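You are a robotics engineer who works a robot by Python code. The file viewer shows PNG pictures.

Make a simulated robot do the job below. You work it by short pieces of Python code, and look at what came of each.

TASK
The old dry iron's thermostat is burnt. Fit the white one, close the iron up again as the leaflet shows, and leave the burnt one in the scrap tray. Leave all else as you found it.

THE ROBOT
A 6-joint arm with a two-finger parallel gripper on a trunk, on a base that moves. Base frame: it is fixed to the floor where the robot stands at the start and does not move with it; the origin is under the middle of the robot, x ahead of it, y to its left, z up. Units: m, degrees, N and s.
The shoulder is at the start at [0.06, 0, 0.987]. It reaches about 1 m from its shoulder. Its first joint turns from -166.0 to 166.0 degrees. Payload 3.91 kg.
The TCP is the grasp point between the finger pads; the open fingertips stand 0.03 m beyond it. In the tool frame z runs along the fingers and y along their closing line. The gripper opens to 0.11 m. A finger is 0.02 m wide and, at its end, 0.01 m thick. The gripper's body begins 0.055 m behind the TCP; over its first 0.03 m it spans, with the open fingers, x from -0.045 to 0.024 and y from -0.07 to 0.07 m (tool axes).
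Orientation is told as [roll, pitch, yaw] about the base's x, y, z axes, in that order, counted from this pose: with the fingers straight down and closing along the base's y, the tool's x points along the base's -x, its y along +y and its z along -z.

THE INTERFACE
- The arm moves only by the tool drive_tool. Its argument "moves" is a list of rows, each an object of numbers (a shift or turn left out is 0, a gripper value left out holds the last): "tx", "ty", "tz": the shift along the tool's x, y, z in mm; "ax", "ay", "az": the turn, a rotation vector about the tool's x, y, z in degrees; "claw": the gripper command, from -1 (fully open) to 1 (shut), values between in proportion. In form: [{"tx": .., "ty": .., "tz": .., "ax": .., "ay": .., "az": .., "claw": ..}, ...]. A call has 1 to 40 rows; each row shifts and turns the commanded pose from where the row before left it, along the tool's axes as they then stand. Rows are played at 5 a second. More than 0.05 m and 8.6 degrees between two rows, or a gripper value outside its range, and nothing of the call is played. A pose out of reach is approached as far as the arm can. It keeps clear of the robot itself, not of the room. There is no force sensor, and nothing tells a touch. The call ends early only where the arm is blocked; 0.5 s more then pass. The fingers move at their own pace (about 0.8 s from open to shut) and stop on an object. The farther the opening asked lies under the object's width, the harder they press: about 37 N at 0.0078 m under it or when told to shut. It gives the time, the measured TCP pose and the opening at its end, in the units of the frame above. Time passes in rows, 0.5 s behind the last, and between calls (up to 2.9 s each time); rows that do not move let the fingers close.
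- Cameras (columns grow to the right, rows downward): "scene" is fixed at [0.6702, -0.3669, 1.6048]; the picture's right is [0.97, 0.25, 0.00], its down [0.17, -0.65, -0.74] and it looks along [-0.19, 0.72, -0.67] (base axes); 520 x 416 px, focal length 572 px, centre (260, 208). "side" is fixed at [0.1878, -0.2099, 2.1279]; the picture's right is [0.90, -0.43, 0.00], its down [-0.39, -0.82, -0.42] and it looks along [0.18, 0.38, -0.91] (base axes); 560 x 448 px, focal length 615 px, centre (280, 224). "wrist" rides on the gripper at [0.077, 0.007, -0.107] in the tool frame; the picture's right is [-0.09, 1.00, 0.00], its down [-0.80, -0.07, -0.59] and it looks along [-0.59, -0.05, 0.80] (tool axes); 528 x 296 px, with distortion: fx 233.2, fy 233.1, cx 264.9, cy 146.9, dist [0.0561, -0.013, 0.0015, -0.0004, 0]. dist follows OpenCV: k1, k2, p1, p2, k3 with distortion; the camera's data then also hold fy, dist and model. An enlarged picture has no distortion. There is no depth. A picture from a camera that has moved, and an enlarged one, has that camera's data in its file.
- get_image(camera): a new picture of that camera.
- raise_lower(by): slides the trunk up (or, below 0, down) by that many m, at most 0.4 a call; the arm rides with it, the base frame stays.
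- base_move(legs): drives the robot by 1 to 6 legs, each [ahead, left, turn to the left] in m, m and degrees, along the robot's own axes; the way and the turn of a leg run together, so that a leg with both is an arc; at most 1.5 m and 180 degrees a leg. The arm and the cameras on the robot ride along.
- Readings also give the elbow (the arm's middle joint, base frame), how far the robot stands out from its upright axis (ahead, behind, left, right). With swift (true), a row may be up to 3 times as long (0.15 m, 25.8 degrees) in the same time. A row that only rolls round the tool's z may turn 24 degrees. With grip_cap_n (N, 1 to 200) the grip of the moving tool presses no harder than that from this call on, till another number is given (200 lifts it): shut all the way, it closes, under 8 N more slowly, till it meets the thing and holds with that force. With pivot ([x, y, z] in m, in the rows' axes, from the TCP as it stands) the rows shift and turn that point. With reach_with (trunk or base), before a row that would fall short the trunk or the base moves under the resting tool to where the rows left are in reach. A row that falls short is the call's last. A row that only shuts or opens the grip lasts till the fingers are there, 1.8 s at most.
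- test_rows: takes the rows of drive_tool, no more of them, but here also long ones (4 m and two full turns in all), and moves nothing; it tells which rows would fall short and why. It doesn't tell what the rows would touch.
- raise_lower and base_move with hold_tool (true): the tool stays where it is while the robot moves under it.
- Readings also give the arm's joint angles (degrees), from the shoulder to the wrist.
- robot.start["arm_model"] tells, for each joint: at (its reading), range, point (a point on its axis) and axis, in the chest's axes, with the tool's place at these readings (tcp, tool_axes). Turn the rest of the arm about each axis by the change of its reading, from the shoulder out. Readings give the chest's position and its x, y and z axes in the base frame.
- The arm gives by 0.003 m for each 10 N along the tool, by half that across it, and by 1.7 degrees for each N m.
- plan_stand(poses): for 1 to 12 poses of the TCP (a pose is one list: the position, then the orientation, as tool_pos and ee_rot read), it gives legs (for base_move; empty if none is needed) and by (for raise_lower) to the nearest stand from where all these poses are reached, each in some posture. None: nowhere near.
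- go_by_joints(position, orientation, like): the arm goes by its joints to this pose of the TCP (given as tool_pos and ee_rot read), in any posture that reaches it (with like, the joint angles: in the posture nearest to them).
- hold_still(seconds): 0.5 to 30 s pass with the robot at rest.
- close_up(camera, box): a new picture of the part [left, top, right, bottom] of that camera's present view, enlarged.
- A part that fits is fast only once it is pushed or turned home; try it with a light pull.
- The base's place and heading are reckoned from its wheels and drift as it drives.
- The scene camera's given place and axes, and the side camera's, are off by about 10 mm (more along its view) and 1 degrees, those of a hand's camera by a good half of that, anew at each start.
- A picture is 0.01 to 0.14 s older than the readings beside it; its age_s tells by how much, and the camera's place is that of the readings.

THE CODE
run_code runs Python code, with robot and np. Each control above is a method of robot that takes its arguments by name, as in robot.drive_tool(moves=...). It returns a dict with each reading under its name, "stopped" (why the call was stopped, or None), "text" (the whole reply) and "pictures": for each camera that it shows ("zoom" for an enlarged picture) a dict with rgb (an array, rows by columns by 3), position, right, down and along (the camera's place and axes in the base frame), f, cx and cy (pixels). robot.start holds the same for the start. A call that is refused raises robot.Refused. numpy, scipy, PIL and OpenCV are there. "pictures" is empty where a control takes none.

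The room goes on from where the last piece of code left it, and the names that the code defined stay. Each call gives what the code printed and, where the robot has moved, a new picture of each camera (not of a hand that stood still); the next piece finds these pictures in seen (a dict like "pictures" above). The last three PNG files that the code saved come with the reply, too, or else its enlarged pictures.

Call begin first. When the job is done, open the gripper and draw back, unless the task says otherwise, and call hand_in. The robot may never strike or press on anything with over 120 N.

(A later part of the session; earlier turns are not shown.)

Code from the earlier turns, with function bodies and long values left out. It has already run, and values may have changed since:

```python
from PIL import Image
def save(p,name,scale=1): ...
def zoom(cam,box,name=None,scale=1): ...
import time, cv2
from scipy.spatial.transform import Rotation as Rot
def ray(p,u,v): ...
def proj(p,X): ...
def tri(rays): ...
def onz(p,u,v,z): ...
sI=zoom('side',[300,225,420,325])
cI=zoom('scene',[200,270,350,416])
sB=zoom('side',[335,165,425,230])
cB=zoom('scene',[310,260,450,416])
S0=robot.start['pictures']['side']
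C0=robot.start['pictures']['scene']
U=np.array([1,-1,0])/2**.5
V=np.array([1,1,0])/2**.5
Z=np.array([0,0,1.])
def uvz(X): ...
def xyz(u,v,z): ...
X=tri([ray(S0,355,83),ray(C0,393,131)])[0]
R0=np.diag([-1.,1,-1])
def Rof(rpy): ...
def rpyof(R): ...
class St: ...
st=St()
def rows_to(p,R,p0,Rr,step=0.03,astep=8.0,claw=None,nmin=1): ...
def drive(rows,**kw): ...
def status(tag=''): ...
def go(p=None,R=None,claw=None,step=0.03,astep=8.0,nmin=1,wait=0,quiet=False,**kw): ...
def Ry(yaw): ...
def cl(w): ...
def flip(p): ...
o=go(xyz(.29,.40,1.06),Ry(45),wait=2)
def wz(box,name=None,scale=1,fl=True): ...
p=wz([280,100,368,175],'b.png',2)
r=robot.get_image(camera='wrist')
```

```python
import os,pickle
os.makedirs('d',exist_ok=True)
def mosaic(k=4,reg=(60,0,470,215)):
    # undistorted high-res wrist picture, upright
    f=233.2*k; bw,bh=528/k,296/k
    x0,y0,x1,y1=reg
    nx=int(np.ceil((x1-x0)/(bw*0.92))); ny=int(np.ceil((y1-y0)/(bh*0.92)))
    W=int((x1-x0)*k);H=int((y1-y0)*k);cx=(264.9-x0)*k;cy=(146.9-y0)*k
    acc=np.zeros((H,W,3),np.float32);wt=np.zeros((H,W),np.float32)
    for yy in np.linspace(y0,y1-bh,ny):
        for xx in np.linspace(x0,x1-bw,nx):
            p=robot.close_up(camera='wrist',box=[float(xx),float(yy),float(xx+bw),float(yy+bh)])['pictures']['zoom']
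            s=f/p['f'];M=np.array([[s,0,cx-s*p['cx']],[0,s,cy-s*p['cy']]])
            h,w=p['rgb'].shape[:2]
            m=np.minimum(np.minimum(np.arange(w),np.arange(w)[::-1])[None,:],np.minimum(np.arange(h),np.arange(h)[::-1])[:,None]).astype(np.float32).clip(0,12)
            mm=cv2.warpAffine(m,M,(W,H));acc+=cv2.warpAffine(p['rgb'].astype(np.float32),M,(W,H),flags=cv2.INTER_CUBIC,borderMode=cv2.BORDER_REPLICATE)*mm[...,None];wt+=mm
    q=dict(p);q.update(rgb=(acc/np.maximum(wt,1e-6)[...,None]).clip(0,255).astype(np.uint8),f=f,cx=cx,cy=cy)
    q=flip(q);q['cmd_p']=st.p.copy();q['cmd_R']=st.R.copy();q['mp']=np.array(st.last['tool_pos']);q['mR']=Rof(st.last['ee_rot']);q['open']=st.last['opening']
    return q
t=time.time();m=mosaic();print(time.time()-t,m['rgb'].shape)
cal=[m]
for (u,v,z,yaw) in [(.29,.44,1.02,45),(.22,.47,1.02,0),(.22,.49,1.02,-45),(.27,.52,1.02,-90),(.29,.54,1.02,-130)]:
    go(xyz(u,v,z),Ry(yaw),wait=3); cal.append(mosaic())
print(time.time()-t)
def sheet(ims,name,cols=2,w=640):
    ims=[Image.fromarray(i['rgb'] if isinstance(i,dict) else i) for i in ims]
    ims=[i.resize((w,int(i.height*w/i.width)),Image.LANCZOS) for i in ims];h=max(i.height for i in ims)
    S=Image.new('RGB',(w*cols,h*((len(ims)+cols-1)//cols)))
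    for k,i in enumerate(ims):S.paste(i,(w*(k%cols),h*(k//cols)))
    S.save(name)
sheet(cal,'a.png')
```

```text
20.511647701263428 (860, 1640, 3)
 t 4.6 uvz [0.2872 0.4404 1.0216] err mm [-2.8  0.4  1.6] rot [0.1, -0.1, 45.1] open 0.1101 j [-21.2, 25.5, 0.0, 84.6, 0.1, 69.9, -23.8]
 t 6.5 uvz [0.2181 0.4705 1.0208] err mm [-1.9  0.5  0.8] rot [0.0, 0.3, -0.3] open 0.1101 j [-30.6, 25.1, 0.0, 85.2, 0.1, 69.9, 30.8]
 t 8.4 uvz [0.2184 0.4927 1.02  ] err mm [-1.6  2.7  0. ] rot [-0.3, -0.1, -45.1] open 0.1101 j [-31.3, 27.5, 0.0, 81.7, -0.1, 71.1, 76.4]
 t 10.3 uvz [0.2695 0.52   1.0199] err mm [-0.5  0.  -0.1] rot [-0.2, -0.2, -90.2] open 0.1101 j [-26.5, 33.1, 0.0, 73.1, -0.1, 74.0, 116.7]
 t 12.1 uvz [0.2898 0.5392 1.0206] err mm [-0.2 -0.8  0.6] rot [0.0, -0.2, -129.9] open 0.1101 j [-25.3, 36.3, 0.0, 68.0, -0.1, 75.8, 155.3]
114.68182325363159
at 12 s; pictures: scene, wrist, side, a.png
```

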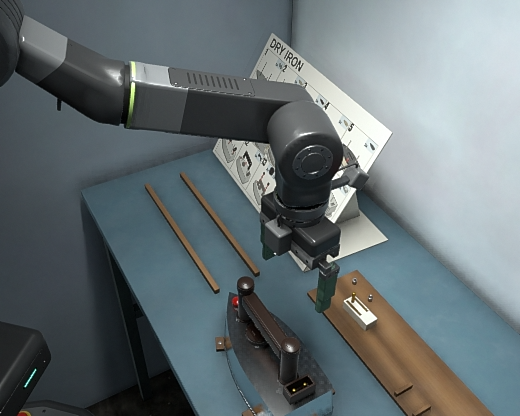

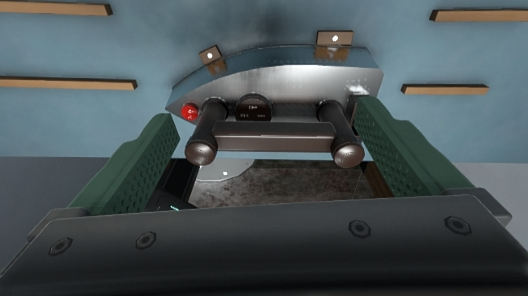

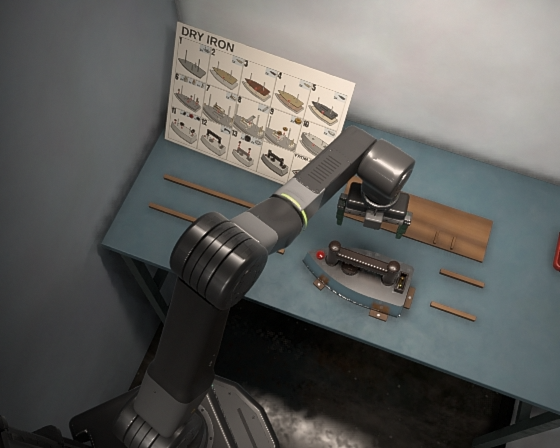

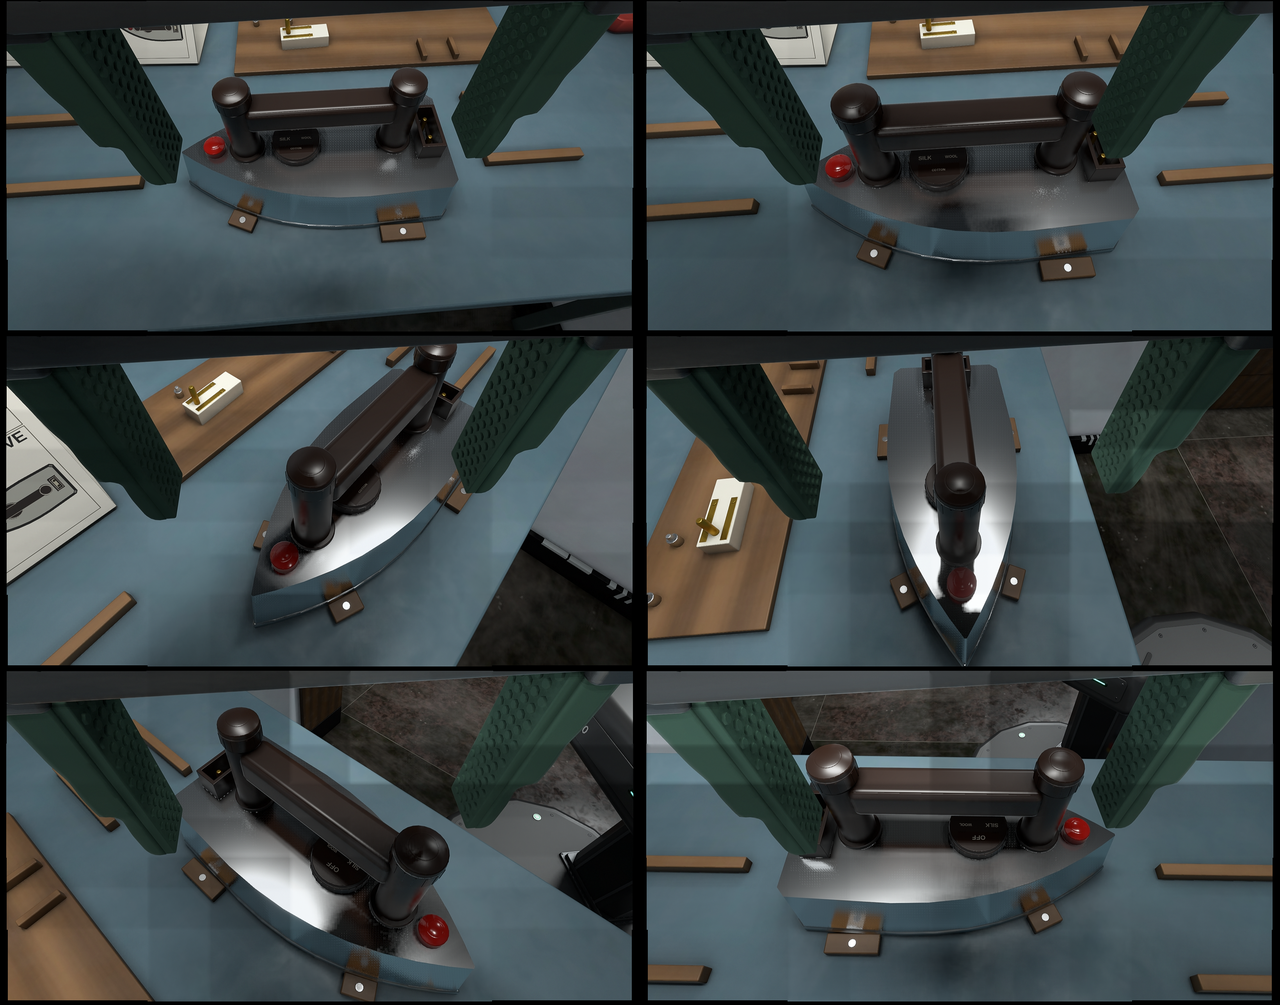

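```python
for (u,v,z,yaw) in [(.29,.49,1.03,-45),(.33,.44,1.02,45),(.38,.46,1.02,90),(.41,.49,1.02,135),(.36,.53,1.02,180)]:
    go(xyz(u,v,z),Ry(yaw),wait=3); cal.append(mosaic(k=3,reg=(100,0,430,205)))
def camR(p): return np.stack([p['right'],p['down'],p['along']],1)
for c in cal:
    Rc=camR(c)
    print(np.round(c['cmd_R'].T@(c['position']-c['cmd_p'])*1000,1), np.round(c['mR'].T@(c['position']-c['mp'])*1000,1), np.round((c['mp']-c['cmd_p'])*1000,1),np.round(Rot.from_matrix(c['cmd_R'].T@Rc).as_euler('xyz',degrees=True),2),np.round(Rot.from_matrix(c['mR'].T@Rc).as_euler('xyz',degrees=True),2))
sheet(cal[6:],'a.png',cols=3,w=420)
```

```text
t 15.0 uvz [0.2902 0.4896 1.0307] err mm [ 0.2 -0.4  0.7] rot [0.0, -0.2, -44.9] open 0.1101 j [-23.4, 30.3, 0.0, 75.8, 0.0, 73.8, 68.4]
 t 18.1 uvz [0.3298 0.441  1.0212] err mm [-0.2  1.   1.2] rot [0.0, 0.3, 45.0] open 0.1101 j [-16.9, 28.3, 0.0, 80.4, -0.3, 71.3, -28.0]
 t 20.0 uvz [0.3804 0.4595 1.0198] err mm [ 0.4 -0.5 -0.2] rot [-0.2, 0.0, 90.2] open 0.1101 j [-13.1, 33.8, 0.0, 72.0, 0.0, 74.0, -77.1]
 t 21.9 uvz [0.4087 0.4879 1.0197] err mm [-1.3 -2.1 -0.3] rot [0.2, 0.1, 134.9] open 0.1101 j [-12.0, 39.0, 0.0, 63.4, -0.1, 77.7, -123.0]
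 t 23.8 uvz [0.3606 0.5298 1.0218] err mm [ 0.6 -0.2  1.8] rot [0.1, -0.1, 179.8] open 0.1101 j [-18.3, 39.5, 0.0, 62.4, 0.0, 78.2, -161.4]
[  79.5    6.4 -109.1] [  78.4    5.8 -107.3] [-1.3  0.   1.9] [ 36.51   0.04 -84.87] [ 36.42   0.15 -84.77]
[  77.6    8.8 -107.4] [  77.8    6.3 -105.9] [-1.7  2.2  1.6] [ 36.54  -0.08 -84.97] [ 36.45   0.03 -84.87]
[  76.9    7.6 -106.4] [  76.5    5.5 -105.2] [-1.   1.7  0.8] [ 36.3    0.07 -84.75] [ 36.6    0.05 -85.05]
[  77.6    8.2 -108. ] [  75.8    4.8 -108.2] [0.8 3.1 0. ] [ 36.51   0.31 -84.97] [ 36.38   0.02 -85.07]
[  76.     8.2 -108.5] [  75.3    7.9 -108.9] [-0.3  0.3 -0.1] [ 36.71   0.14 -84.82] [ 36.49  -0.04 -85.02]
[  76.3    7.4 -106.9] [  76.7    7.7 -106.6] [-0.7 -0.5  0.6] [ 36.69  -0.1  -84.94] [ 36.49  -0.08 -84.84]
[  76.7    5.7 -106.5] [  76.6    6.2 -106.1] [-0.1 -0.4  0.7] [ 36.52  -0.12 -85.05] [ 36.32  -0.1  -84.95]
[  77.8    6.7 -108.2] [  79.3    6.5 -106.6] [0.5 0.8 1.2] [ 36.27   0.17 -85.05] [ 36.57   0.14 -85.05]
[  79.4    7.7 -107.3] [  78.7    7.5 -107.5] [-0.1 -0.7 -0.2] [ 36.4    0.17 -85.03] [ 36.39  -0.03 -84.83]
[  77.9   10.3 -107.6] [  79.4    8.4 -107.7] [-2.4 -0.6 -0.3] [ 36.52  -0.15 -85.  ] [ 36.64   0.04 -85.1 ]
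[  77.3    7.9 -108.9] [  76.8    7.3 -107.2] [ 0.3 -0.5  1.8] [ 36.59  -0.06 -84.76] [ 36.5    0.05 -84.96]
at 24 s; pictures: scene, wrist, side, a.png
```

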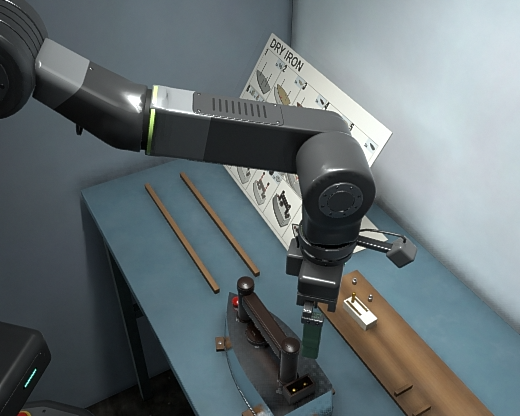

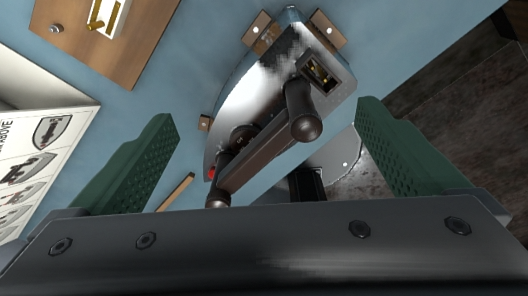

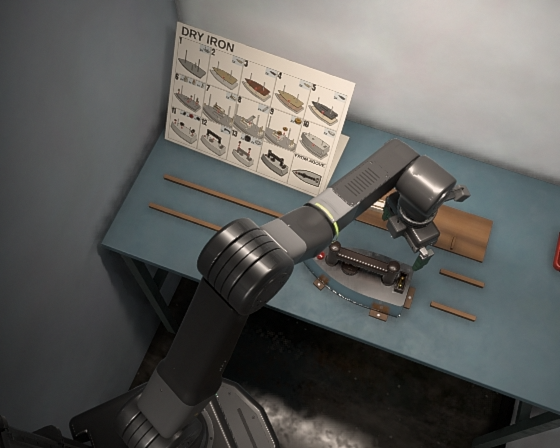

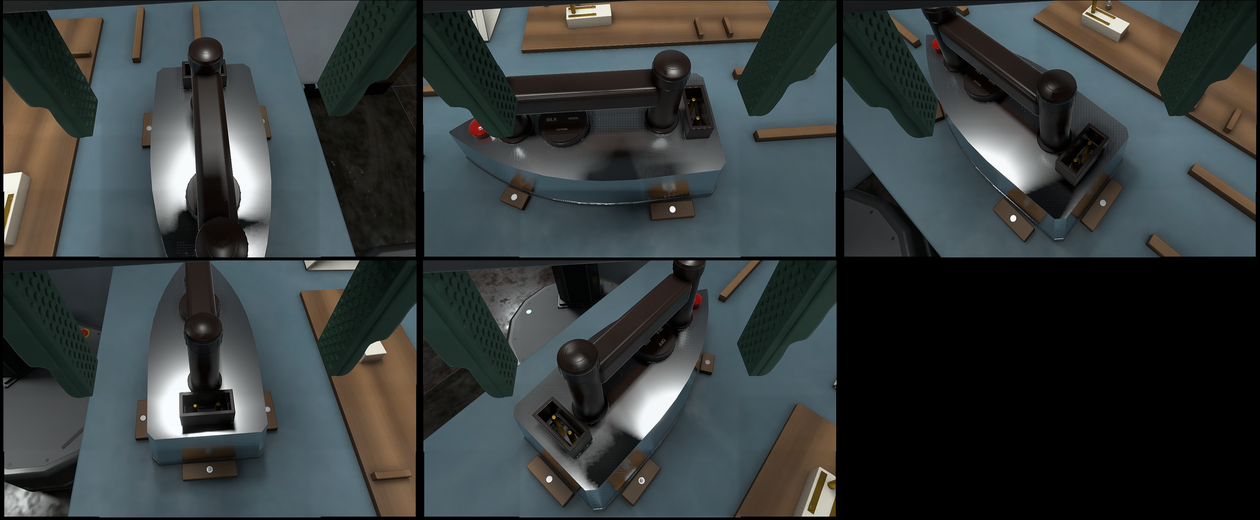

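```python
from scipy import ndimage as ndi
from scipy.optimize import least_squares
HE=dict(t=np.array([.0774,.007,-.107]),R=Rot.from_euler('xyz',[36.5,0.0,-84.95],degrees=True).as_matrix())
def fix(p,he=None):
    he=he or HE
    q=dict(p);Rc=p['cmd_R']@he['R'];q['position']=p['cmd_p']+p['cmd_R']@he['t'];q['right'],q['down'],q['along']=Rc.T;return q
def screws(c):
    q=fix(c);rgb=c['rgb'].astype(float);out=[]
    b=rgb[...,2]; m=(rgb.min(2)>125)&(np.ptp(rgb,axis=2)<40)
    lab,n=ndi.label(ndi.binary_fill_holes(m))
    for i,s in enumerate(ndi.find_objects(lab)):
        mm=lab[s]==i+1;a=mm.sum()
        if a<40 or a>900: continue
        yy,xx=np.nonzero(mm);x=xx.mean()+s[1].start;y=yy.mean()+s[0].start
        if a/mm.size<.62: continue
        X=uvz(onz(q,x,y,.788))
        if .19<X[0]<.43 and .41<X[1]<.58:
            r=int(np.sqrt(a/np.pi)*1.9)
            ring=[rgb[int(np.clip(y+r*np.sin(t),0,rgb.shape[0]-1)),int(np.clip(x+r*np.cos(t),0,rgb.shape[1]-1))] for t in np.arange(12)*np.pi/6]
            br=np.mean([(c_[0]>c_[2]+12) for c_ in ring])
            if br>.6: out.append((x,y,a,X,br))
    return out
for i,c in enumerate(cal):
    for s in screws(c): print(i,np.round(s[:3],1),s[3],round(s[4],2))
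```

```text
0 [620.8 563.6 184. ] [0.2134 0.4605 0.788 ] 1.0
0 [1032.5  592.6  202. ] [0.379  0.4341 0.788 ] 1.0
1 [598.8 649.9 279. ] [0.2143 0.4561 0.788 ] 1.0
1 [1095.7  686.7  307. ] [0.3832 0.4292 0.788 ] 1.0
2 [886.9 694.4 313. ] [0.2307 0.4494 0.788 ] 1.0
3 [957.6 631.2 273. ] [0.2314 0.4403 0.788 ] 1.0
3 [674.7 652.5 285. ] [0.2329 0.5394 0.788 ] 1.0
4 [518.3 531.7 225. ] [0.3899 0.5529 0.788 ] 1.0
4 [920.5 814.2 364. ] [0.2198 0.5304 0.788 ] 1.0
5 [1038.2  634.1  281. ] [0.2133 0.5253 0.788 ] 1.0
5 [543.  700.6 324. ] [0.3834 0.5469 0.788 ] 1.0
6 [351.  302.9  92. ] [0.3891 0.5599 0.788 ] 0.67
7 [221.4 465.9 162. ] [0.2052 0.4566 0.788 ] 1.0
7 [594.8 494.7 180. ] [0.3743 0.4293 0.788 ] 1.0
8 [619.4 479.6 159. ] [0.4238 0.4962 0.788 ] 1.0
8 [407.9 516.1 193. ] [0.3606 0.4235 0.788 ] 1.0
9 [630.8 352.7 103. ] [0.3562 0.564  0.788 ] 0.67
9 [336.8 373.  129. ] [0.3538 0.4161 0.788 ] 0.75
9 [493.7 494.9 168. ] [0.4168 0.489  0.788 ] 0.75
10 [304.1 518.  190. ] [0.4265 0.4759 0.788 ] 1.0
10 [521.8 521.4 186. ] [0.3659 0.5505 0.788 ] 1.0
at 24 s; pictures: none, as the robot has not moved
```

```python
obs=[]
for i,c in enumerate(cal):
    for x,y,a,X,br in screws(c):
        n=('F' if X[0]<.3 else 'R')+('n' if X[1]<.49 else 'f')
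        if X[0]>.41: n='B'
        if br>.7: obs.append((i,n,x,y))
def bundle(obs,views,fit_he=True,pert=None,verbose=True):
    names=sorted({o[1] for o in obs})
    P0={n:tri([ray(fix(views[i]),x,y) for i,m,x,y in obs if m==n])[0] for n in names}
    vs=sorted({o[0] for o in obs})
    def unpack(x):
        he=dict(t=HE['t']+x[:3]*1e-3,R=HE['R']@Rot.from_rotvec(x[3:6],degrees=True).as_matrix())
        P={n:P0[n]+x[6+3*k:9+3*k]*1e-3 for k,n in enumerate(names)}
        D=x[6+3*len(names):].reshape(-1,6) if pert else None
        return he,P,D
    def res(x):
        he,P,D=unpack(x);r=[];Q={}
        for k,i in enumerate(vs):
            c=dict(views[i])
            if pert: c['cmd_p']=c['cmd_p']+D[k,:3]*1e-3;c['cmd_R']=Rot.from_rotvec(D[k,3:],degrees=True).as_matrix()@c['cmd_R']
            Q[i]=fix(c,he)
        for i,n,u,v in obs: r+=list((proj(Q[i],P[n])-[u,v])*900/Q[i]['f'])
        r+=list(x[:3]/(8 if fit_he else 1e-3))+list(x[3:6]/(1 if fit_he else 1e-4))
        if pert: r+=list((D/np.array([pert[0]]*3+[pert[1]]*3)).ravel())
        return np.array(r)
    s=least_squares(res,np.zeros(6+3*len(names)+(6*len(vs) if pert else 0)))
    he,P,D=unpack(s.x);r=s.fun[:2*len(obs)].reshape(-1,2)
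    if verbose:
        print('dhe',s.x[:6],'sd',np.sqrt(np.diag(np.linalg.inv(s.jac.T@s.jac)))[:6],'rms',np.sqrt((r**2).mean()))
        for n in names: print(n,uvz(P[n]))
    return he,P,D,r
he,P,D,r=bundle(obs,cal)
for o,rr in zip(obs,r): print(o[:2],np.round(rr,1))
```

```text
dhe [-4.4494  3.8321  0.0008  1.1228  0.7165 -0.184 ] sd [1.3903 1.4145 8.     0.2809 0.2435 0.2577] rms 1.4136518435354402
B [0.4185 0.4874 0.8461]
Ff [0.2267 0.5319 0.8479]
Fn [0.2259 0.4502 0.8471]
Rf [0.3679 0.5492 0.8464]
Rn [0.3662 0.4273 0.8468]
(0, 'Fn') [ 2.1 -0.3]
(0, 'Rn') [0.9 0.8]
(1, 'Fn') [-2.  -0.9]
(1, 'Rn') [-2.1  0.2]
(2, 'Fn') [2.3 1.2]
(3, 'Fn') [-2.4  0.1]
(3, 'Ff') [-0.8  1. ]
(4, 'Rf') [ 1.5 -1.6]
(4, 'Ff') [-0.2 -1.7]
(5, 'Ff') [0.5 0.5]
(5, 'Rf') [-0.1  0.7]
(7, 'Fn') [-0.6  0.5]
(7, 'Rn') [0.9 0.6]
(8, 'B') [ 0.8 -0.5]
(8, 'Rn') [ 2.9 -1.2]
(9, 'Rn') [-2.  -0.9]
(9, 'B') [-3.1 -1.7]
(10, 'B') [0.5 2.4]
(10, 'Rf') [1.1 0.7]
at 24 s; pictures: none, as the robot has not moved
```

```python
HE=he
go(st.p+[0,0,.05],wait=2)
from PIL import ImageDraw
def T(*a):
    X,e=tri([ray(fix(c),x,y) for c,x,y in a]);return uvz(X),np.round(np.array(e)*1000,2)
print(T((cal[1],546,249),(cal[5],1076,231)),T((cal[1],1143,218),(cal[5],487,226)))
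def circ(c,r,n=48):  # c in uvz
    t=np.linspace(0,2*np.pi,n+1);return np.array([xyz(c[0]+r*np.cos(a),c[1]+r*np.sin(a),c[2]) for a in t])
def crop(c,X,half=0.025,out=420,lines=(),pts=(),gain=1.0,fx=True,grid=False):
    q=fix(c) if fx else c
    u,v=proj(q,X);d=(np.asarray(X)-q['position'])@q['along'];h=half*q['f']/d;s=out/(2*h)
    M=np.array([[s,0,out/2-s*u],[0,s,out/2-s*v]])
    im=cv2.warpAffine(q['rgb'],M,(out,out),flags=cv2.INTER_CUBIC)
    if gain!=1: im=(255*(im/255.)**(1/gain)).astype(np.uint8)
    im=np.ascontiguousarray(im)
    r=dict(c);r.update(f=q['f']*s,cx=q['cx']*s+M[0,2],cy=q['cy']*s+M[1,2]);r['rgb']=im
    rq=fix(r) if fx else r
    cols=[(0,255,0),(255,255,0),(0,255,255),(255,0,255),(255,128,0)]
    for k,L in enumerate(lines):
        pp=proj(rq,L); cv2.polylines(im,[np.round(pp*16).astype(np.int32)],False,cols[k%5],1,cv2.LINE_AA,4)
    for Pp in pts:
        a,b=proj(rq,Pp);cv2.drawMarker(im,(int(round(a)),int(round(b))),(255,0,0),cv2.MARKER_CROSS,9,1)
    return r
cF=T((cal[1],546,249),(cal[5],1076,231))[0];cR=T((cal[1],1143,218),(cal[5],487,226))[0]
cr=[crop(cal[i],xyz(*cF),pts=[xyz(*cF)],gain=1.6) for i in (1,2,3,4,5)]+[crop(cal[i],xyz(*cR),pts=[xyz(*cR)],gain=1.6) for i in (7,8,9,10)]
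sheet(cr,'a.png',3,420)
```

```text
t 24.7 uvz [0.36   0.5297 1.0706] err mm [-0.  -0.3  0.6] rot [0.1, -0.1, 179.7] open 0.1101 j [-18.3, 37.7, 0.0, 57.4, 0.0, 85.0, -161.4]
(array([0.238 , 0.4896, 0.9802]), array([0.92, 0.92])) (array([0.3605, 0.4884, 0.9796]), array([0., 0.]))
at 25 s; pictures: scene, wrist, side, a.png
```

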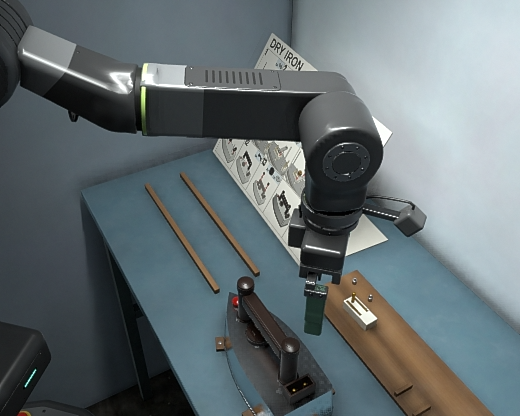

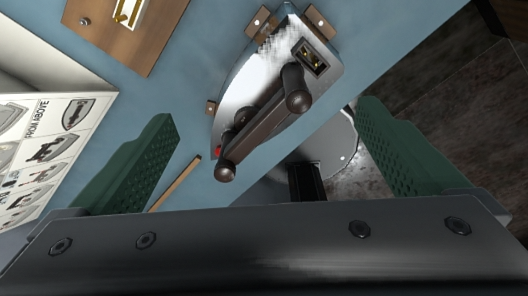

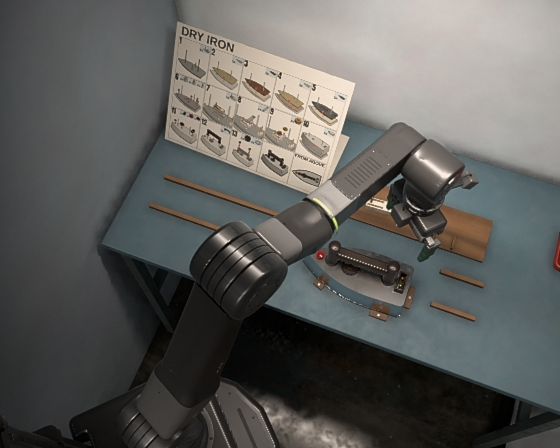

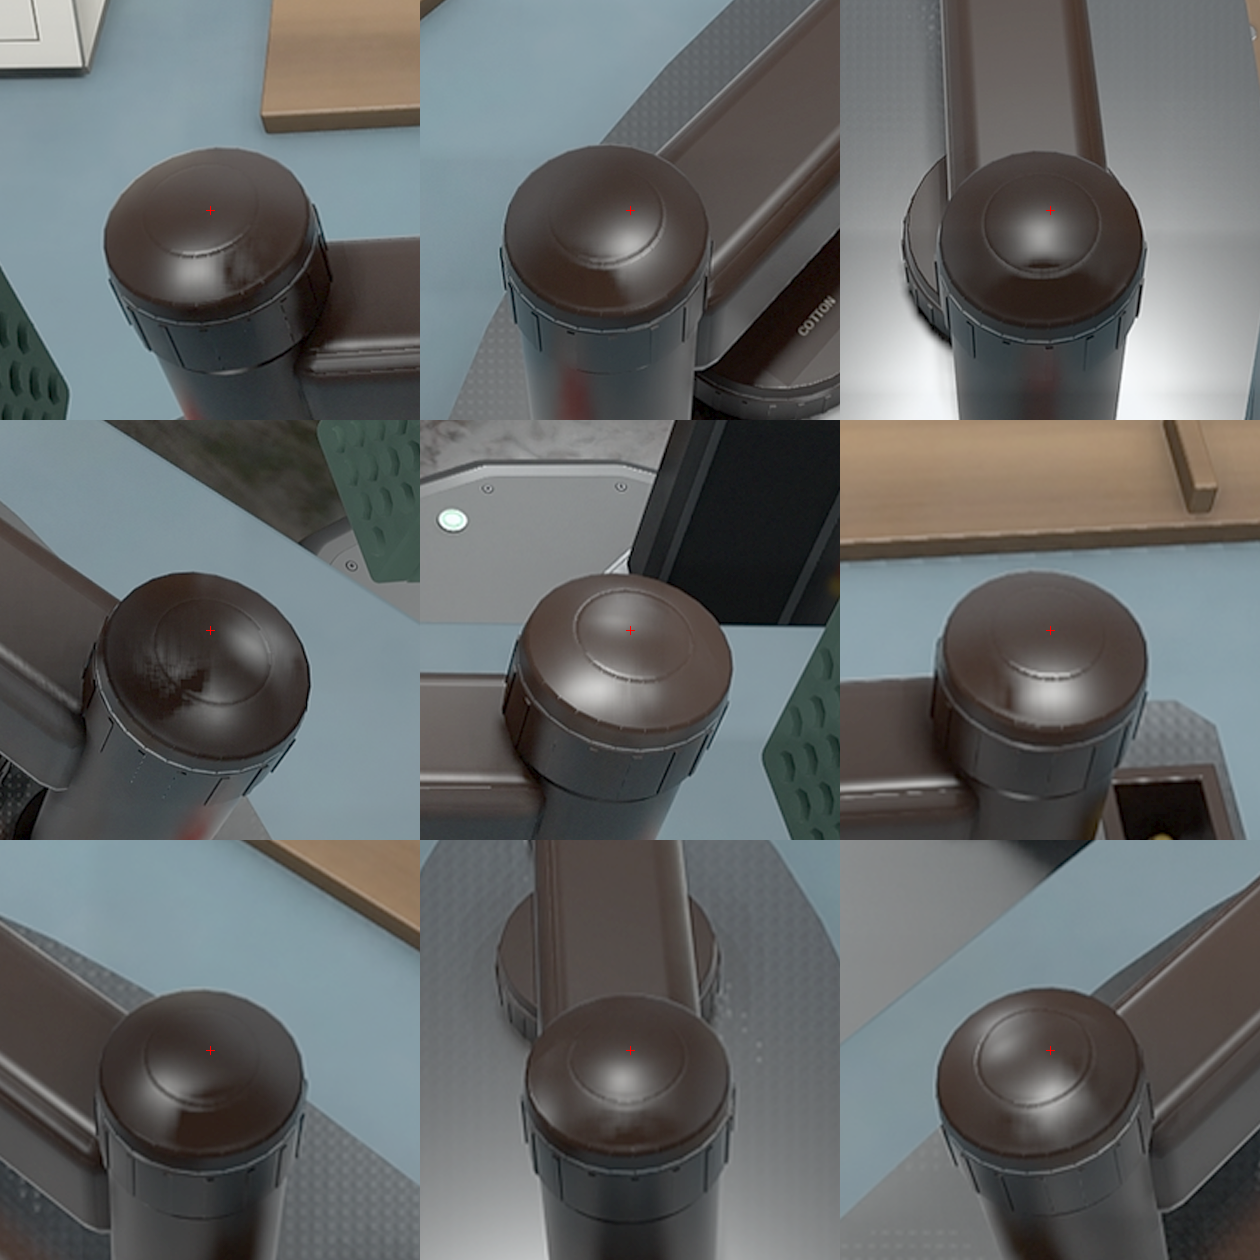

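```python
views=list(cal)
for r_,n,(x,y) in zip(cr,['cF']*5+['cR']*4,[(195,212),(185,217),(202,221),(213,231),(214,214),(206,214),(202,217),(208,218),(194,216)]):
    views.append(r_);obs.append((len(views)-1,n,x,y))
he,P,D,r=bundle(obs,views); print(np.round(r[-9:],1)); HE=he
go(xyz(.50,.50,1.07),Ry(45),wait=2)
fing=[]
for w in (0.11,0.06,0.025,0.0):
    go(claw=cl(w),wait=6)
    fing.append(mosaic(k=4,reg=(140,70,390,205)))
def tool2w(c,X): return c['cmd_p']+np.asarray(X)@c['cmd_R'].T
ims=[]
for c in fing:
    im=(255*(c['rgb']/255.)**(1/1.6)).astype(np.uint8);q=fix(c)
    for sy in (-1,1):
        for sx in (-1,1):
            a,b=proj(q,tool2w(c,[sx*.01,sy*c['open']/2,.03]));cv2.drawMarker(im,(int(round(a)),int(round(b))),(255,0,0),cv2.MARKER_CROSS,9,1)
    ims.append(im)
sheet(ims[:2],'a.png',1,1000);sheet(ims[2:],'b.png',1,1000)
```

```text
dhe [-0.8621 -2.2262 -0.0003 -0.1809 -0.387   0.0487] sd [0.7658 0.3657 8.     0.1945 0.091  0.1367] rms 1.6627902149164981
B [0.4184 0.4877 0.8462]
Ff [0.2267 0.5317 0.8481]
Fn [0.226  0.4501 0.8473]
Rf [0.3677 0.5493 0.8467]
Rn [0.3662 0.4275 0.8468]
cF [0.2366 0.4902 0.9799]
cR [0.361  0.4883 0.9792]
[[-2.2 -0.8]
 [ 3.3  1. ]
 [-2.7  2.3]
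 [-1.7 -3.7]
 [ 1.8  1.6]
 [ 1.  -0. ]
 [ 1.8 -0. ]
 [-3.3 -0.5]
 [ 2.6  0.4]]
 t 28.7 uvz [0.5011 0.4991 1.0716] err mm [ 1.1 -0.9  1.6] rot [0.1, 0.1, 45.2] open 0.1101 j [-5.7, 47.0, 0.0, 41.2, 0.1, 91.8, -39.4]
 t 30.2 uvz [0.5011 0.4992 1.0716] err mm [ 1.1 -0.8  1.6] rot [0.1, 0.1, 45.3] open 0.1101 j [-5.7, 47.0, 0.0, 41.2, 0.1, 91.8, -39.5]
 t 32.4 uvz [0.5013 0.499  1.0712] err mm [ 1.3 -1.   1.2] rot [0.0, -0.2, 45.3] open 0.0594 j [-5.7, 46.9, 0.0, 41.6, 0.1, 91.3, -39.6]
 t 34.6 uvz [0.5015 0.4991 1.0714] err mm [ 1.5 -0.9  1.4] rot [0.0, -0.2, 45.3] open 0.0247 j [-5.7, 46.9, 0.0, 41.5, 0.1, 91.4, -39.6]
 t 36.6 uvz [0.5014 0.4987 1.0715] err mm [ 1.4 -1.3  1.5] rot [0.1, -0.1, 45.3] open 0.0 j [-5.6, 46.9, 0.0, 41.5, 0.1, 91.5, -39.6]
at 37 s; pictures: scene, wrist, side, a.png, b.png
```

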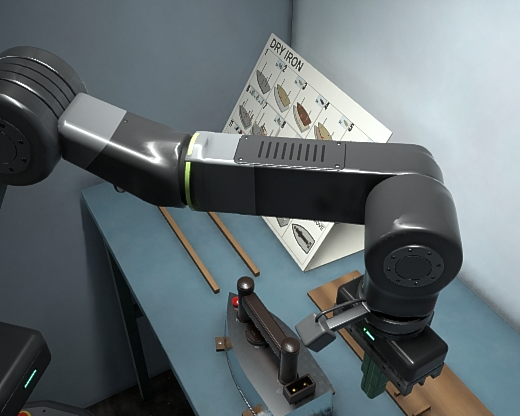

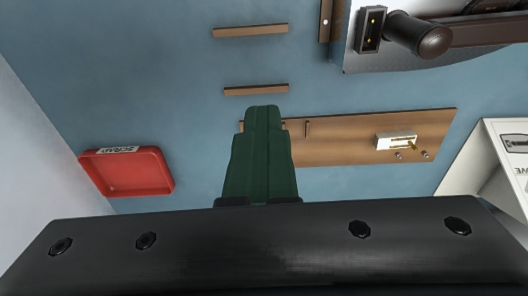

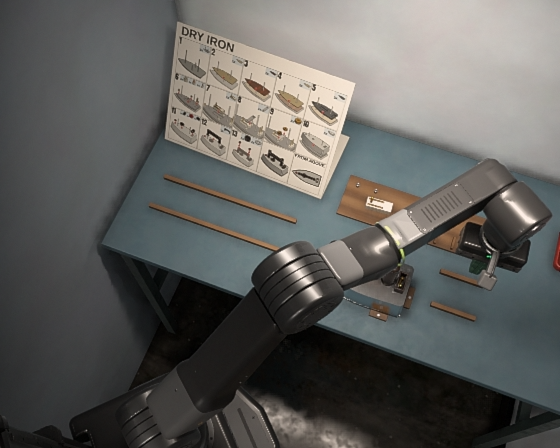

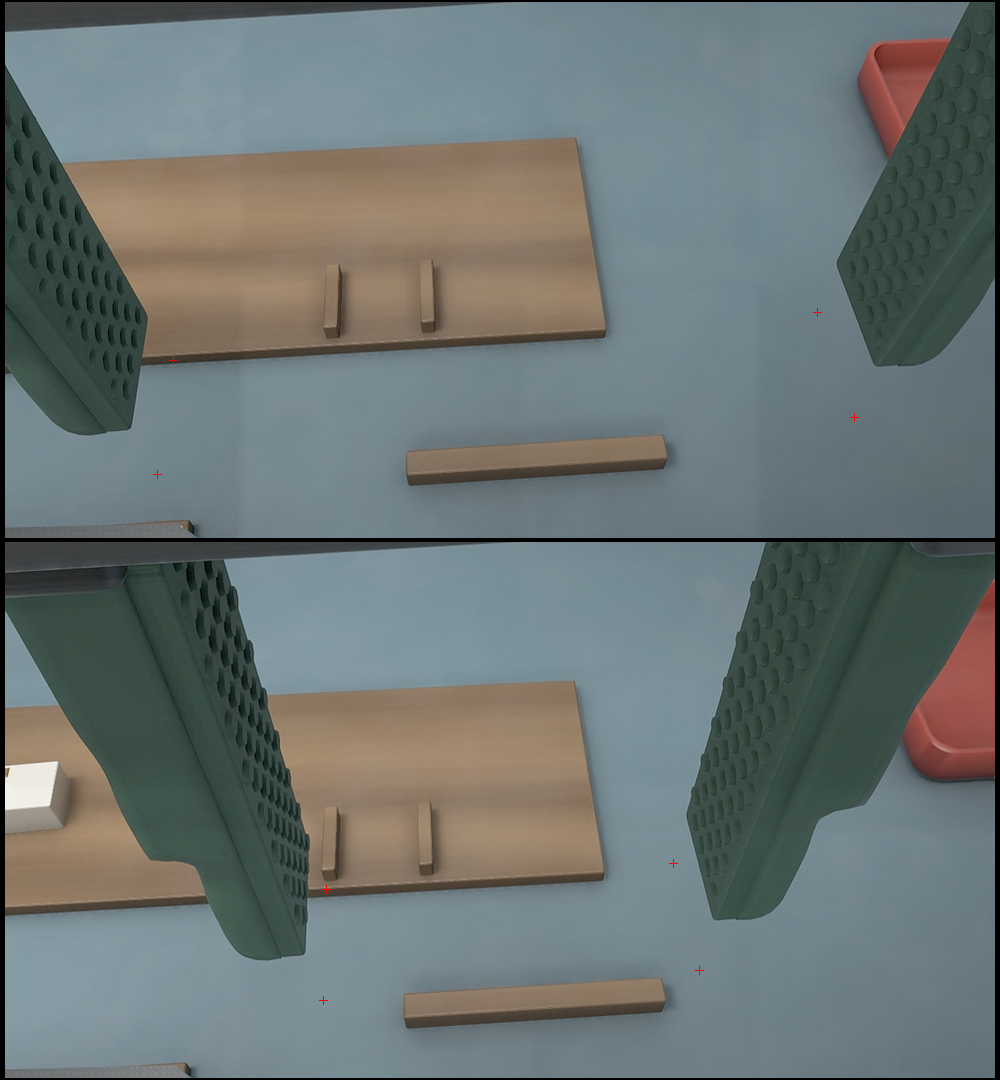

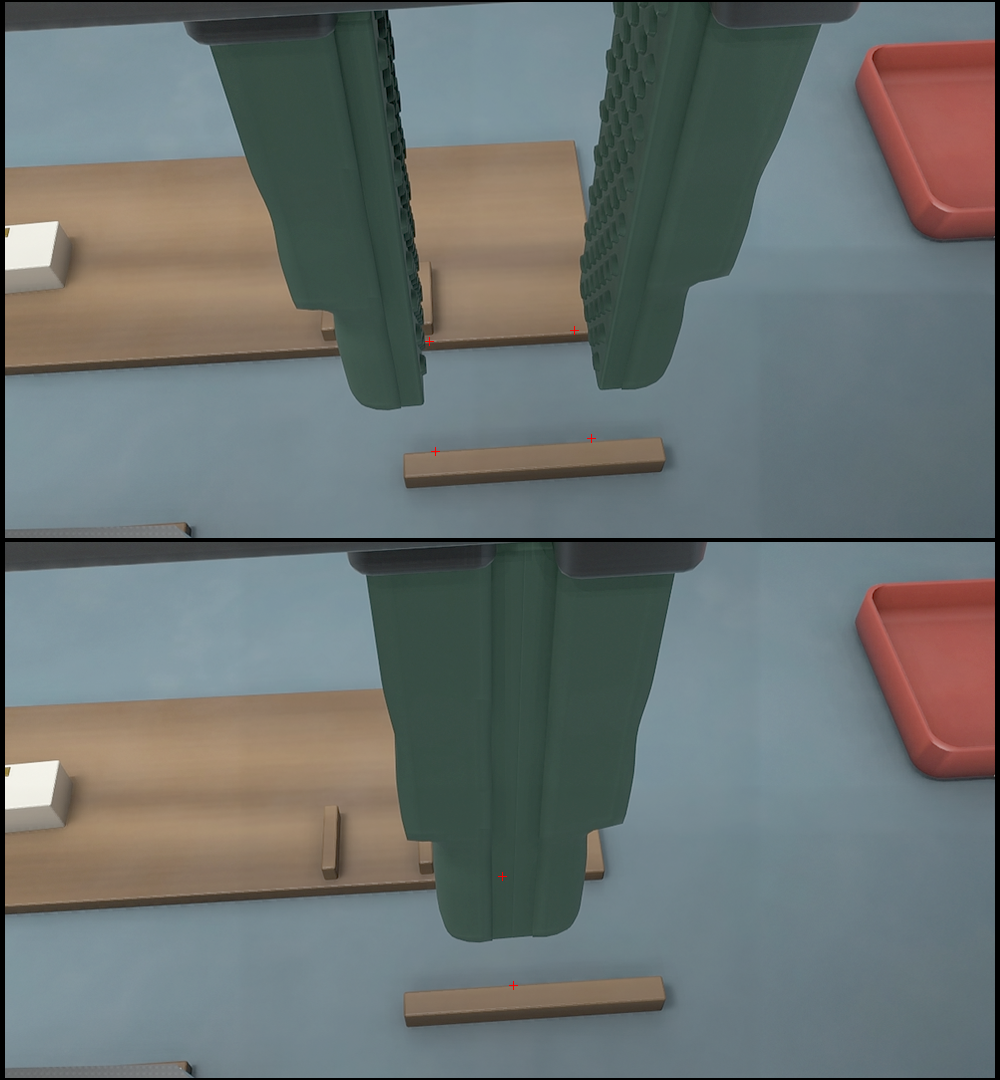

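```python
fobs=[(0,-1,1,147,318),(0,1,1,131,429),(0,-1,-1,837,263),(0,1,-1,876,366),(1,1,1,304,414),(1,-1,-1,687,277),(1,1,-1,715,379),(2,1,1,423,404),(2,1,-1,601,390)]
def bundle2(obs,views,pert=(0.4,0.08)):
    names=sorted({o[1] for o in obs})
    P0={n:tri([ray(fix(views[i]),x,y) for i,m,x,y in obs if m==n])[0] for n in names}
    key=lambda c:tuple(np.round(np.r_[c['cmd_p'],c['cmd_R'].ravel()],5))
    ks=sorted({key(views[o[0]]) for o in obs}); vs=sorted({o[0] for o in obs})
    def unpack(x):
        he=dict(t=HE['t']+x[:3]*1e-3,R=HE['R']@Rot.from_rotvec(x[3:6],degrees=True).as_matrix())
        P={n:P0[n]+x[8+3*k:11+3*k]*1e-3 for k,n in enumerate(names)}
        return he,P,x[8+3*len(names):].reshape(-1,6)
    def res(x):
        he,P,D=unpack(x);r=[];Q={}
        for i in vs:
            c=dict(views[i]);k=ks.index(key(c))
            c['cmd_p']=c['cmd_p']+D[k,:3]*1e-3;c['cmd_R']=Rot.from_rotvec(D[k,3:],degrees=True).as_matrix()@c['cmd_R']
            Q[i]=fix(c,he)
        for i,n,u,v in obs: r+=list((proj(Q[i],P[n])-[u,v])*900/Q[i]['f']/0.7)
        for i,sx,sy,u,v in fobs:
            c=fing[i];r+=list((proj(fix(c,he),tool2w(c,[sx*(.01+x[6]*1e-3),sy*(c['open']/2+x[7]*1e-3),.03]))-[u,v])/1.5)
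        r+=list(x[:3]/10)+list(x[3:6]/1)+list(x[6:8]/1.0)+list((D/np.array([pert[0]]*3+[pert[1]]*3)).ravel())
        return np.array(r)
    s=least_squares(res,np.zeros(8+3*len(names)+6*len(ks)))
    he,P,D=unpack(s.x)
    print('dhe',s.x[:8],'sd',np.sqrt(np.diag(np.linalg.inv(s.jac.T@s.jac)))[:8],'rms',np.sqrt((s.fun[:2*len(obs)]**2).mean()))
    print('finger res',np.round(s.fun[2*len(obs):2*len(obs)+2*len(fobs)]*1.5,1)); print('D rms',np.sqrt((D**2).mean(0)))
    for n in names: print(n,uvz(P[n]))
    print(he['t'])
    return he,P,D
he,P,D=bundle2(obs,views)
```

```text
dhe [ 1.56   -0.16   11.1208 -0.225   0.015   0.2309 -0.4484  0.9865] sd [0.6103 0.2087 0.5599 0.2203 0.0671 0.0806 0.1037 0.1723] rms 0.4193518390777936
finger res [ 0.8 -0.8 -0.7 -0.7  1.3  1.8  1.2  0.6  1.5 -0.2  0.3 -0.7 -0.6  1.1  0.3  0.1 -0.  -0.6]
D rms [0.3403 0.4768 0.2288 0.0383 0.0392 0.0172]
B [0.4201 0.4872 0.8296]
Ff [0.2257 0.5328 0.8312]
Fn [0.2243 0.4494 0.8307]
Rf [0.3692 0.5507 0.8314]
Rn [0.3668 0.4259 0.8307]
cF [0.2357 0.4901 0.966 ]
cR [0.3616 0.4883 0.9654]
[ 0.0736  0.0084 -0.0959]
at 37 s; pictures: none, as the robot has not moved
```

```python
HE=he; PTS={n:P[n] for n in P}
sv=[]
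go(claw=-1,wait=4,quiet=True)
for (u,v,z,yaw) in [(.47,.58,1.02,45),(.30,.63,1.02,45),(.30,.66,1.0,110)]:
    go(xyz(u,v,z),Ry(yaw),wait=3); sv.append(mosaic(k=3,reg=(100,0,430,205)))
for c,n in zip(sv,'abc'): save(c,n+'.png')
```

```text
t 40.1 uvz [0.4696 0.5819 1.0227] err mm [-0.4  1.9  2.7] rot [0.2, 0.1, 45.4] open 0.11 j [-12.0, 54.7, 0.0, 35.0, 0.1, 90.4, -33.2]
 t 42.0 uvz [0.298  0.6285 1.0224] err mm [-2.  -1.5  2.4] rot [0.1, 0.1, 45.4] open 0.11 j [-27.2, 47.2, 0.0, 48.9, 0.1, 84.0, -18.1]
 t 44.8 uvz [0.2995 0.6602 1.0015] err mm [-0.5  0.2  1.5] rot [0.1, 0.0, 110.2] open 0.11 j [-28.0, 52.3, 0.0, 42.7, 0.0, 85.0, -82.2]
at 45 s; pictures: scene, wrist, side, a.png, b.png, c.png
```

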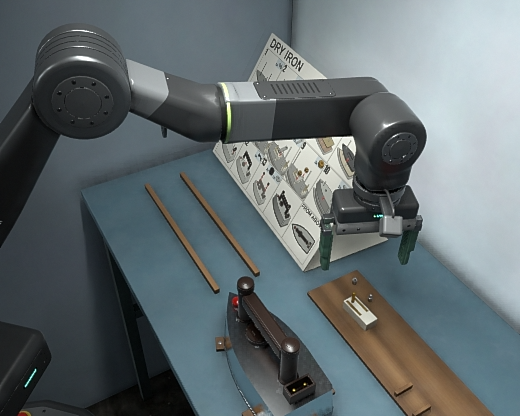

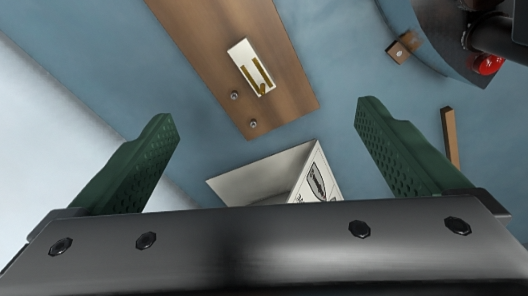

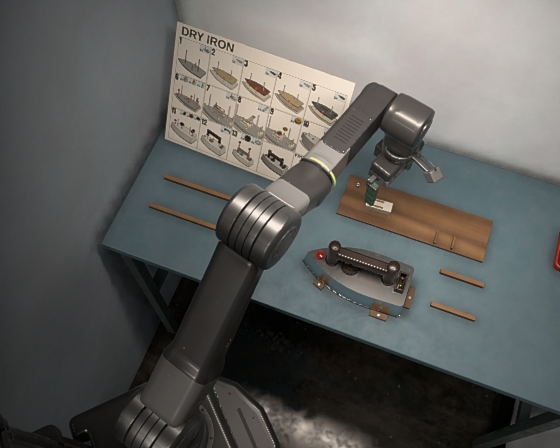

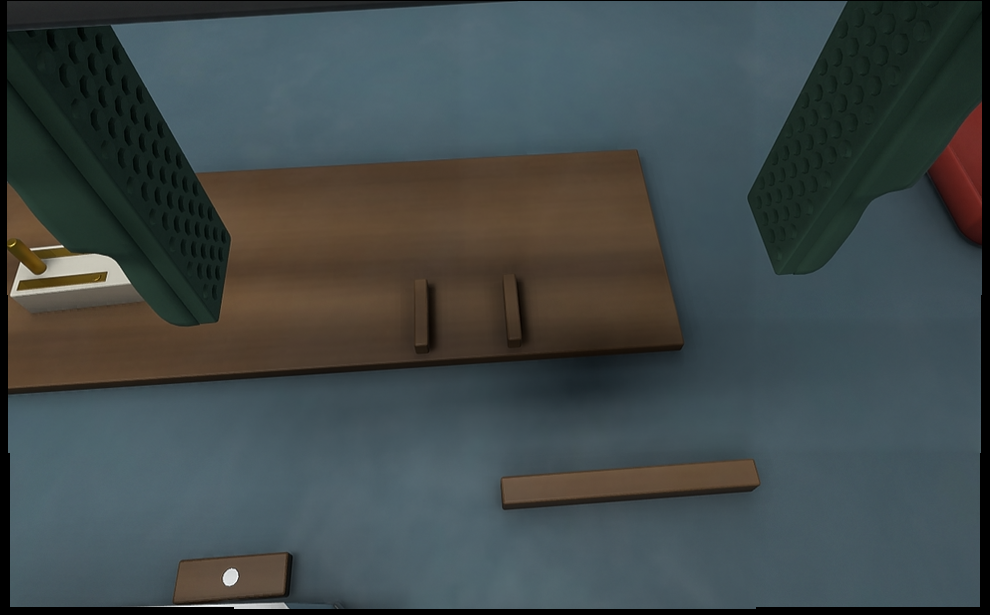

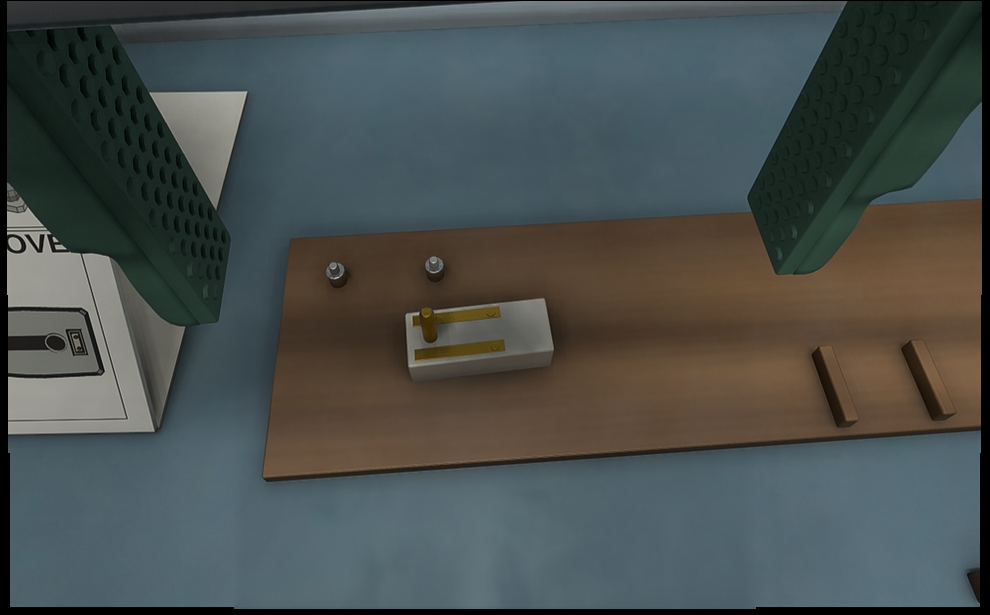

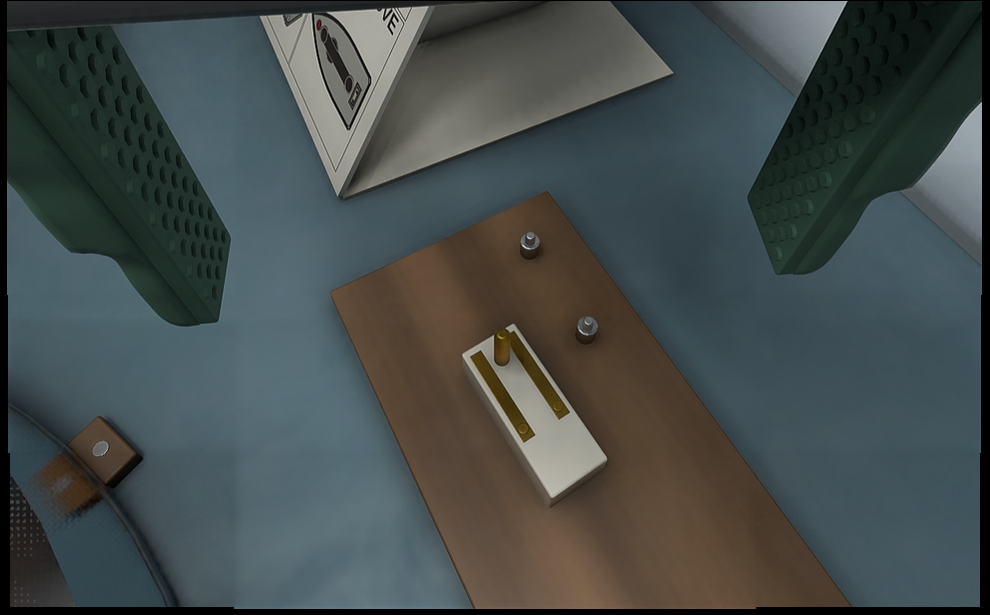

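```python
a,b,c=sv
M={'bNL':T((b,263,477),(c,331,293)),'bFL':T((b,290,239),(c,548,192)),'peg1':T((b,333,266),(c,530,236)),'peg2':T((b,434,260),(c,587,320)),'thpin':T((b,426,311),(c,501,334)),
 'thNL':T((b,409,364),(c,463,355)),'thFL':T((b,406,314),(c,514,324)),'thNR':T((b,553,350),(c,551,499)),'thFR':T((b,544,298),(c,607,460)),
 'sr1':T((a,421,346),(b,847,420)),'sr1f':T((a,421,281),(b,823,347)),'sr2':T((a,514,340),(b,944,413)),'sr2f':T((a,509,275),(b,915,340)),'leafc':T((b,156,432),(c,342,198))}
for k,v in M.items(): print(k,v)
zb=M['bNL'][0][2]
for n,cc,x,y,z in [('bNR',a,683,344,zb),('bFR',a,637,150,zb)]: print(n,uvz(onz(fix(cc),x,y,z)))
for k,v in M.items(): PTS[k]=xyz(*v[0])
# fixed cameras
def fitcam(c0,ob):
    def mk(x):
        Rd=Rot.from_rotvec(x[3:],degrees=True).as_matrix();return dict(position=np.array(c0['position'])+x[:3]*1e-3,right=Rd@c0['right'],down=Rd@c0['down'],along=Rd@c0['along'])
    def res(x):
        e=mk(x);r=[]
        for p,n,u,v in ob:
            q=dict(p);q.update(e);r+=list((proj(q,PTS[n])-[u/2,v/2])/1.5)
        return np.r_[r,x[:3]/15,x[3:]/1.5]
    s=least_squares(res,np.zeros(6));print(s.x,np.round(s.fun[:-6]*1.5,1));return mk(s.x)
SIDE=fitcam(S0,[(sI,'cF',337,183),(sI,'cR',866,365),(sI,'Fn',192,530),(sI,'Rn',725,806),(sI,'B',1006,648),(sB,'peg1',288,271),(sB,'peg2',513,346),(sB,'thpin',466,446),(sB,'bNL',20,637),(sB,'bFL',199,166),(sB,'thNR',694,627),(sB,'thFR',721,522),(sB,'thNL',385,541)])
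SCENE=fitcam(C0,[(cI,'cF',352,62),(cI,'cR',610,417),(cI,'Fn',206,413),(cB,'peg1',387,97),(cB,'peg2',471,188),(cB,'thpin',381,176),(cB,'bNL',133,173),(cB,'bFL',398,53),(cB,'thNR',447,347),(cB,'thFR',506,313),(cB,'thNL',326,219)])
def fz(cam,X,half=0.04,name=None,scale=1):
    e=SIDE if cam=='side' else SCENE; b=dict(S0 if cam=='side' else C0);b.update(e)
    u,v=proj(b,X);h=half*b['f']/((np.asarray(X)-b['position'])@b['along']);H,W=b['rgb'].shape[:2]
    hw=h*W/H;u=np.clip(u,hw,W-hw);v=np.clip(v,h,H-h)
    p=zoom(cam,[u-hw,v-h,u+hw,v+h],name,scale);p=dict(p);p.update(e);return p
S1=dict(S0);S1.update(SIDE);C1=dict(C0);C1.update(SCENE)
for n,uv,z in [('tray',(557,250),.84),('r1a',(164,178),.832),('r1b',(297,219),.832),('r2a',(150,205),.832),('r2b',(284,250),.832),('s1a',(441,271),.832),('s1b',(485,284),.832),('s2a',(431,305),.832),('s2b',(475,317),.832),('leaf',(322,198),.82),('leaf2',(165,141),.82),('tabc',(102,244),.82),('tabe',(560,424),.82)]:
    print(n,uvz(onz(S1,*uv,z)))
print('leaf top',uvz(tri([ray(S1,355,83),ray(C1,393,131)])[0]))
```

```text
bNL (array([0.2119, 0.6325, 0.8347]), array([0.36, 0.36]))
bFL (array([0.2131, 0.7391, 0.8335]), array([0.5, 0.5]))
peg1 (array([0.2372, 0.7134, 0.8492]), array([0.49, 0.49]))
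peg2 (array([0.281 , 0.7112, 0.8514]), array([0.37, 0.37]))
thpin (array([0.2784, 0.6747, 0.8759]), array([0.9, 0.9]))
thNL (array([0.2698, 0.6641, 0.8531]), array([0.9, 0.9]))
thFL (array([0.2686, 0.6864, 0.852 ]), array([0.47, 0.47]))
thNR (array([0.3267, 0.6652, 0.8521]), array([0.78, 0.78]))
thFR (array([0.3261, 0.6878, 0.8528]), array([0.78, 0.78]))
sr1 (array([0.4429, 0.6332, 0.8303]), array([1.22, 1.22]))
sr1f (array([0.4439, 0.6637, 0.8322]), array([1.14, 1.14]))
sr2 (array([0.4832, 0.6322, 0.8305]), array([1.26, 1.26]))
sr2f (array([0.4842, 0.6628, 0.8329]), array([1.21, 1.21]))
leafc (array([0.1654, 0.6558, 0.8287]), array([0.07, 0.07]))
bNR [0.5541 0.6207 0.8347]
bFR [0.5575 0.7273 0.8347]
[ -5.5747  -7.6092 -19.7401   0.5921  -1.0162  -0.6664] [-2.   0.9  1.9 -0.2 -1.   2.8  0.3  0.8 -2.2  0.9  1.1  2.5  0.   0.7  0.8 -1.2  5.6 -2.7 -1.4  1.8 -3.3 -1.2 -2.5 -1.3  2.  -2.5]
[-11.3482  -0.788   -5.7157   1.419   -0.9054  -0.6171] [-1.1  0.6  0.5  1.  -1.6 -0.4  0.3  1.7 -1.5 -0.5  0.9 -0.6  3.2 -0.5 -0.3  2.4 -0.4 -1.8 -1.6 -1.   1.9 -1. ]
tray [0.707  0.7032 0.84  ]
r1a [-0.2049  0.584   0.832 ]
r1b [0.1284 0.586  0.832 ]
r2a [-0.2063  0.5066  0.832 ]
r2b [0.1253 0.5023 0.832 ]
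s1a [0.4717 0.5702 0.832 ]
s1b [0.5704 0.5723 0.832 ]
s2a [0.4685 0.4853 0.832 ]
s2b [0.5644 0.4903 0.832 ]
leaf [0.1654 0.6642 0.82  ]
leaf2 [-0.2498  0.6874  0.82  ]
tabc [-0.2724  0.3837  0.82  ]
tabe [0.7736 0.3306 0.82  ]
leaf top [0.1745 0.7979 1.0943]
at 45 s; pictures: none, as the robot has not moved
```

```python
cF=uvz(PTS['cF']);cR=uvz(PTS['cR'])
def capL(c): return [circ([c[0],c[1],c[2]],.0068),circ([c[0],c[1],c[2]-.0045],.013),circ([c[0],c[1],c[2]-.017],.013)]
cr=[crop(cal[1],xyz(*cF)-[0,0,.01],lines=capL(cF),gain=1.8,out=600),crop(cal[5],xyz(*cF)-[0,0,.01],lines=capL(cF),gain=1.8,out=600),crop(cal[7],xyz(*cR)-[0,0,.01],lines=capL(cR),gain=1.8,out=600),crop(cal[8],xyz(*cR)-[0,0,.01],lines=capL(cR),gain=1.8,out=600)]
sheet(cr,'a.png',2,600)
```

```text
at 45 s; pictures: a.png
```

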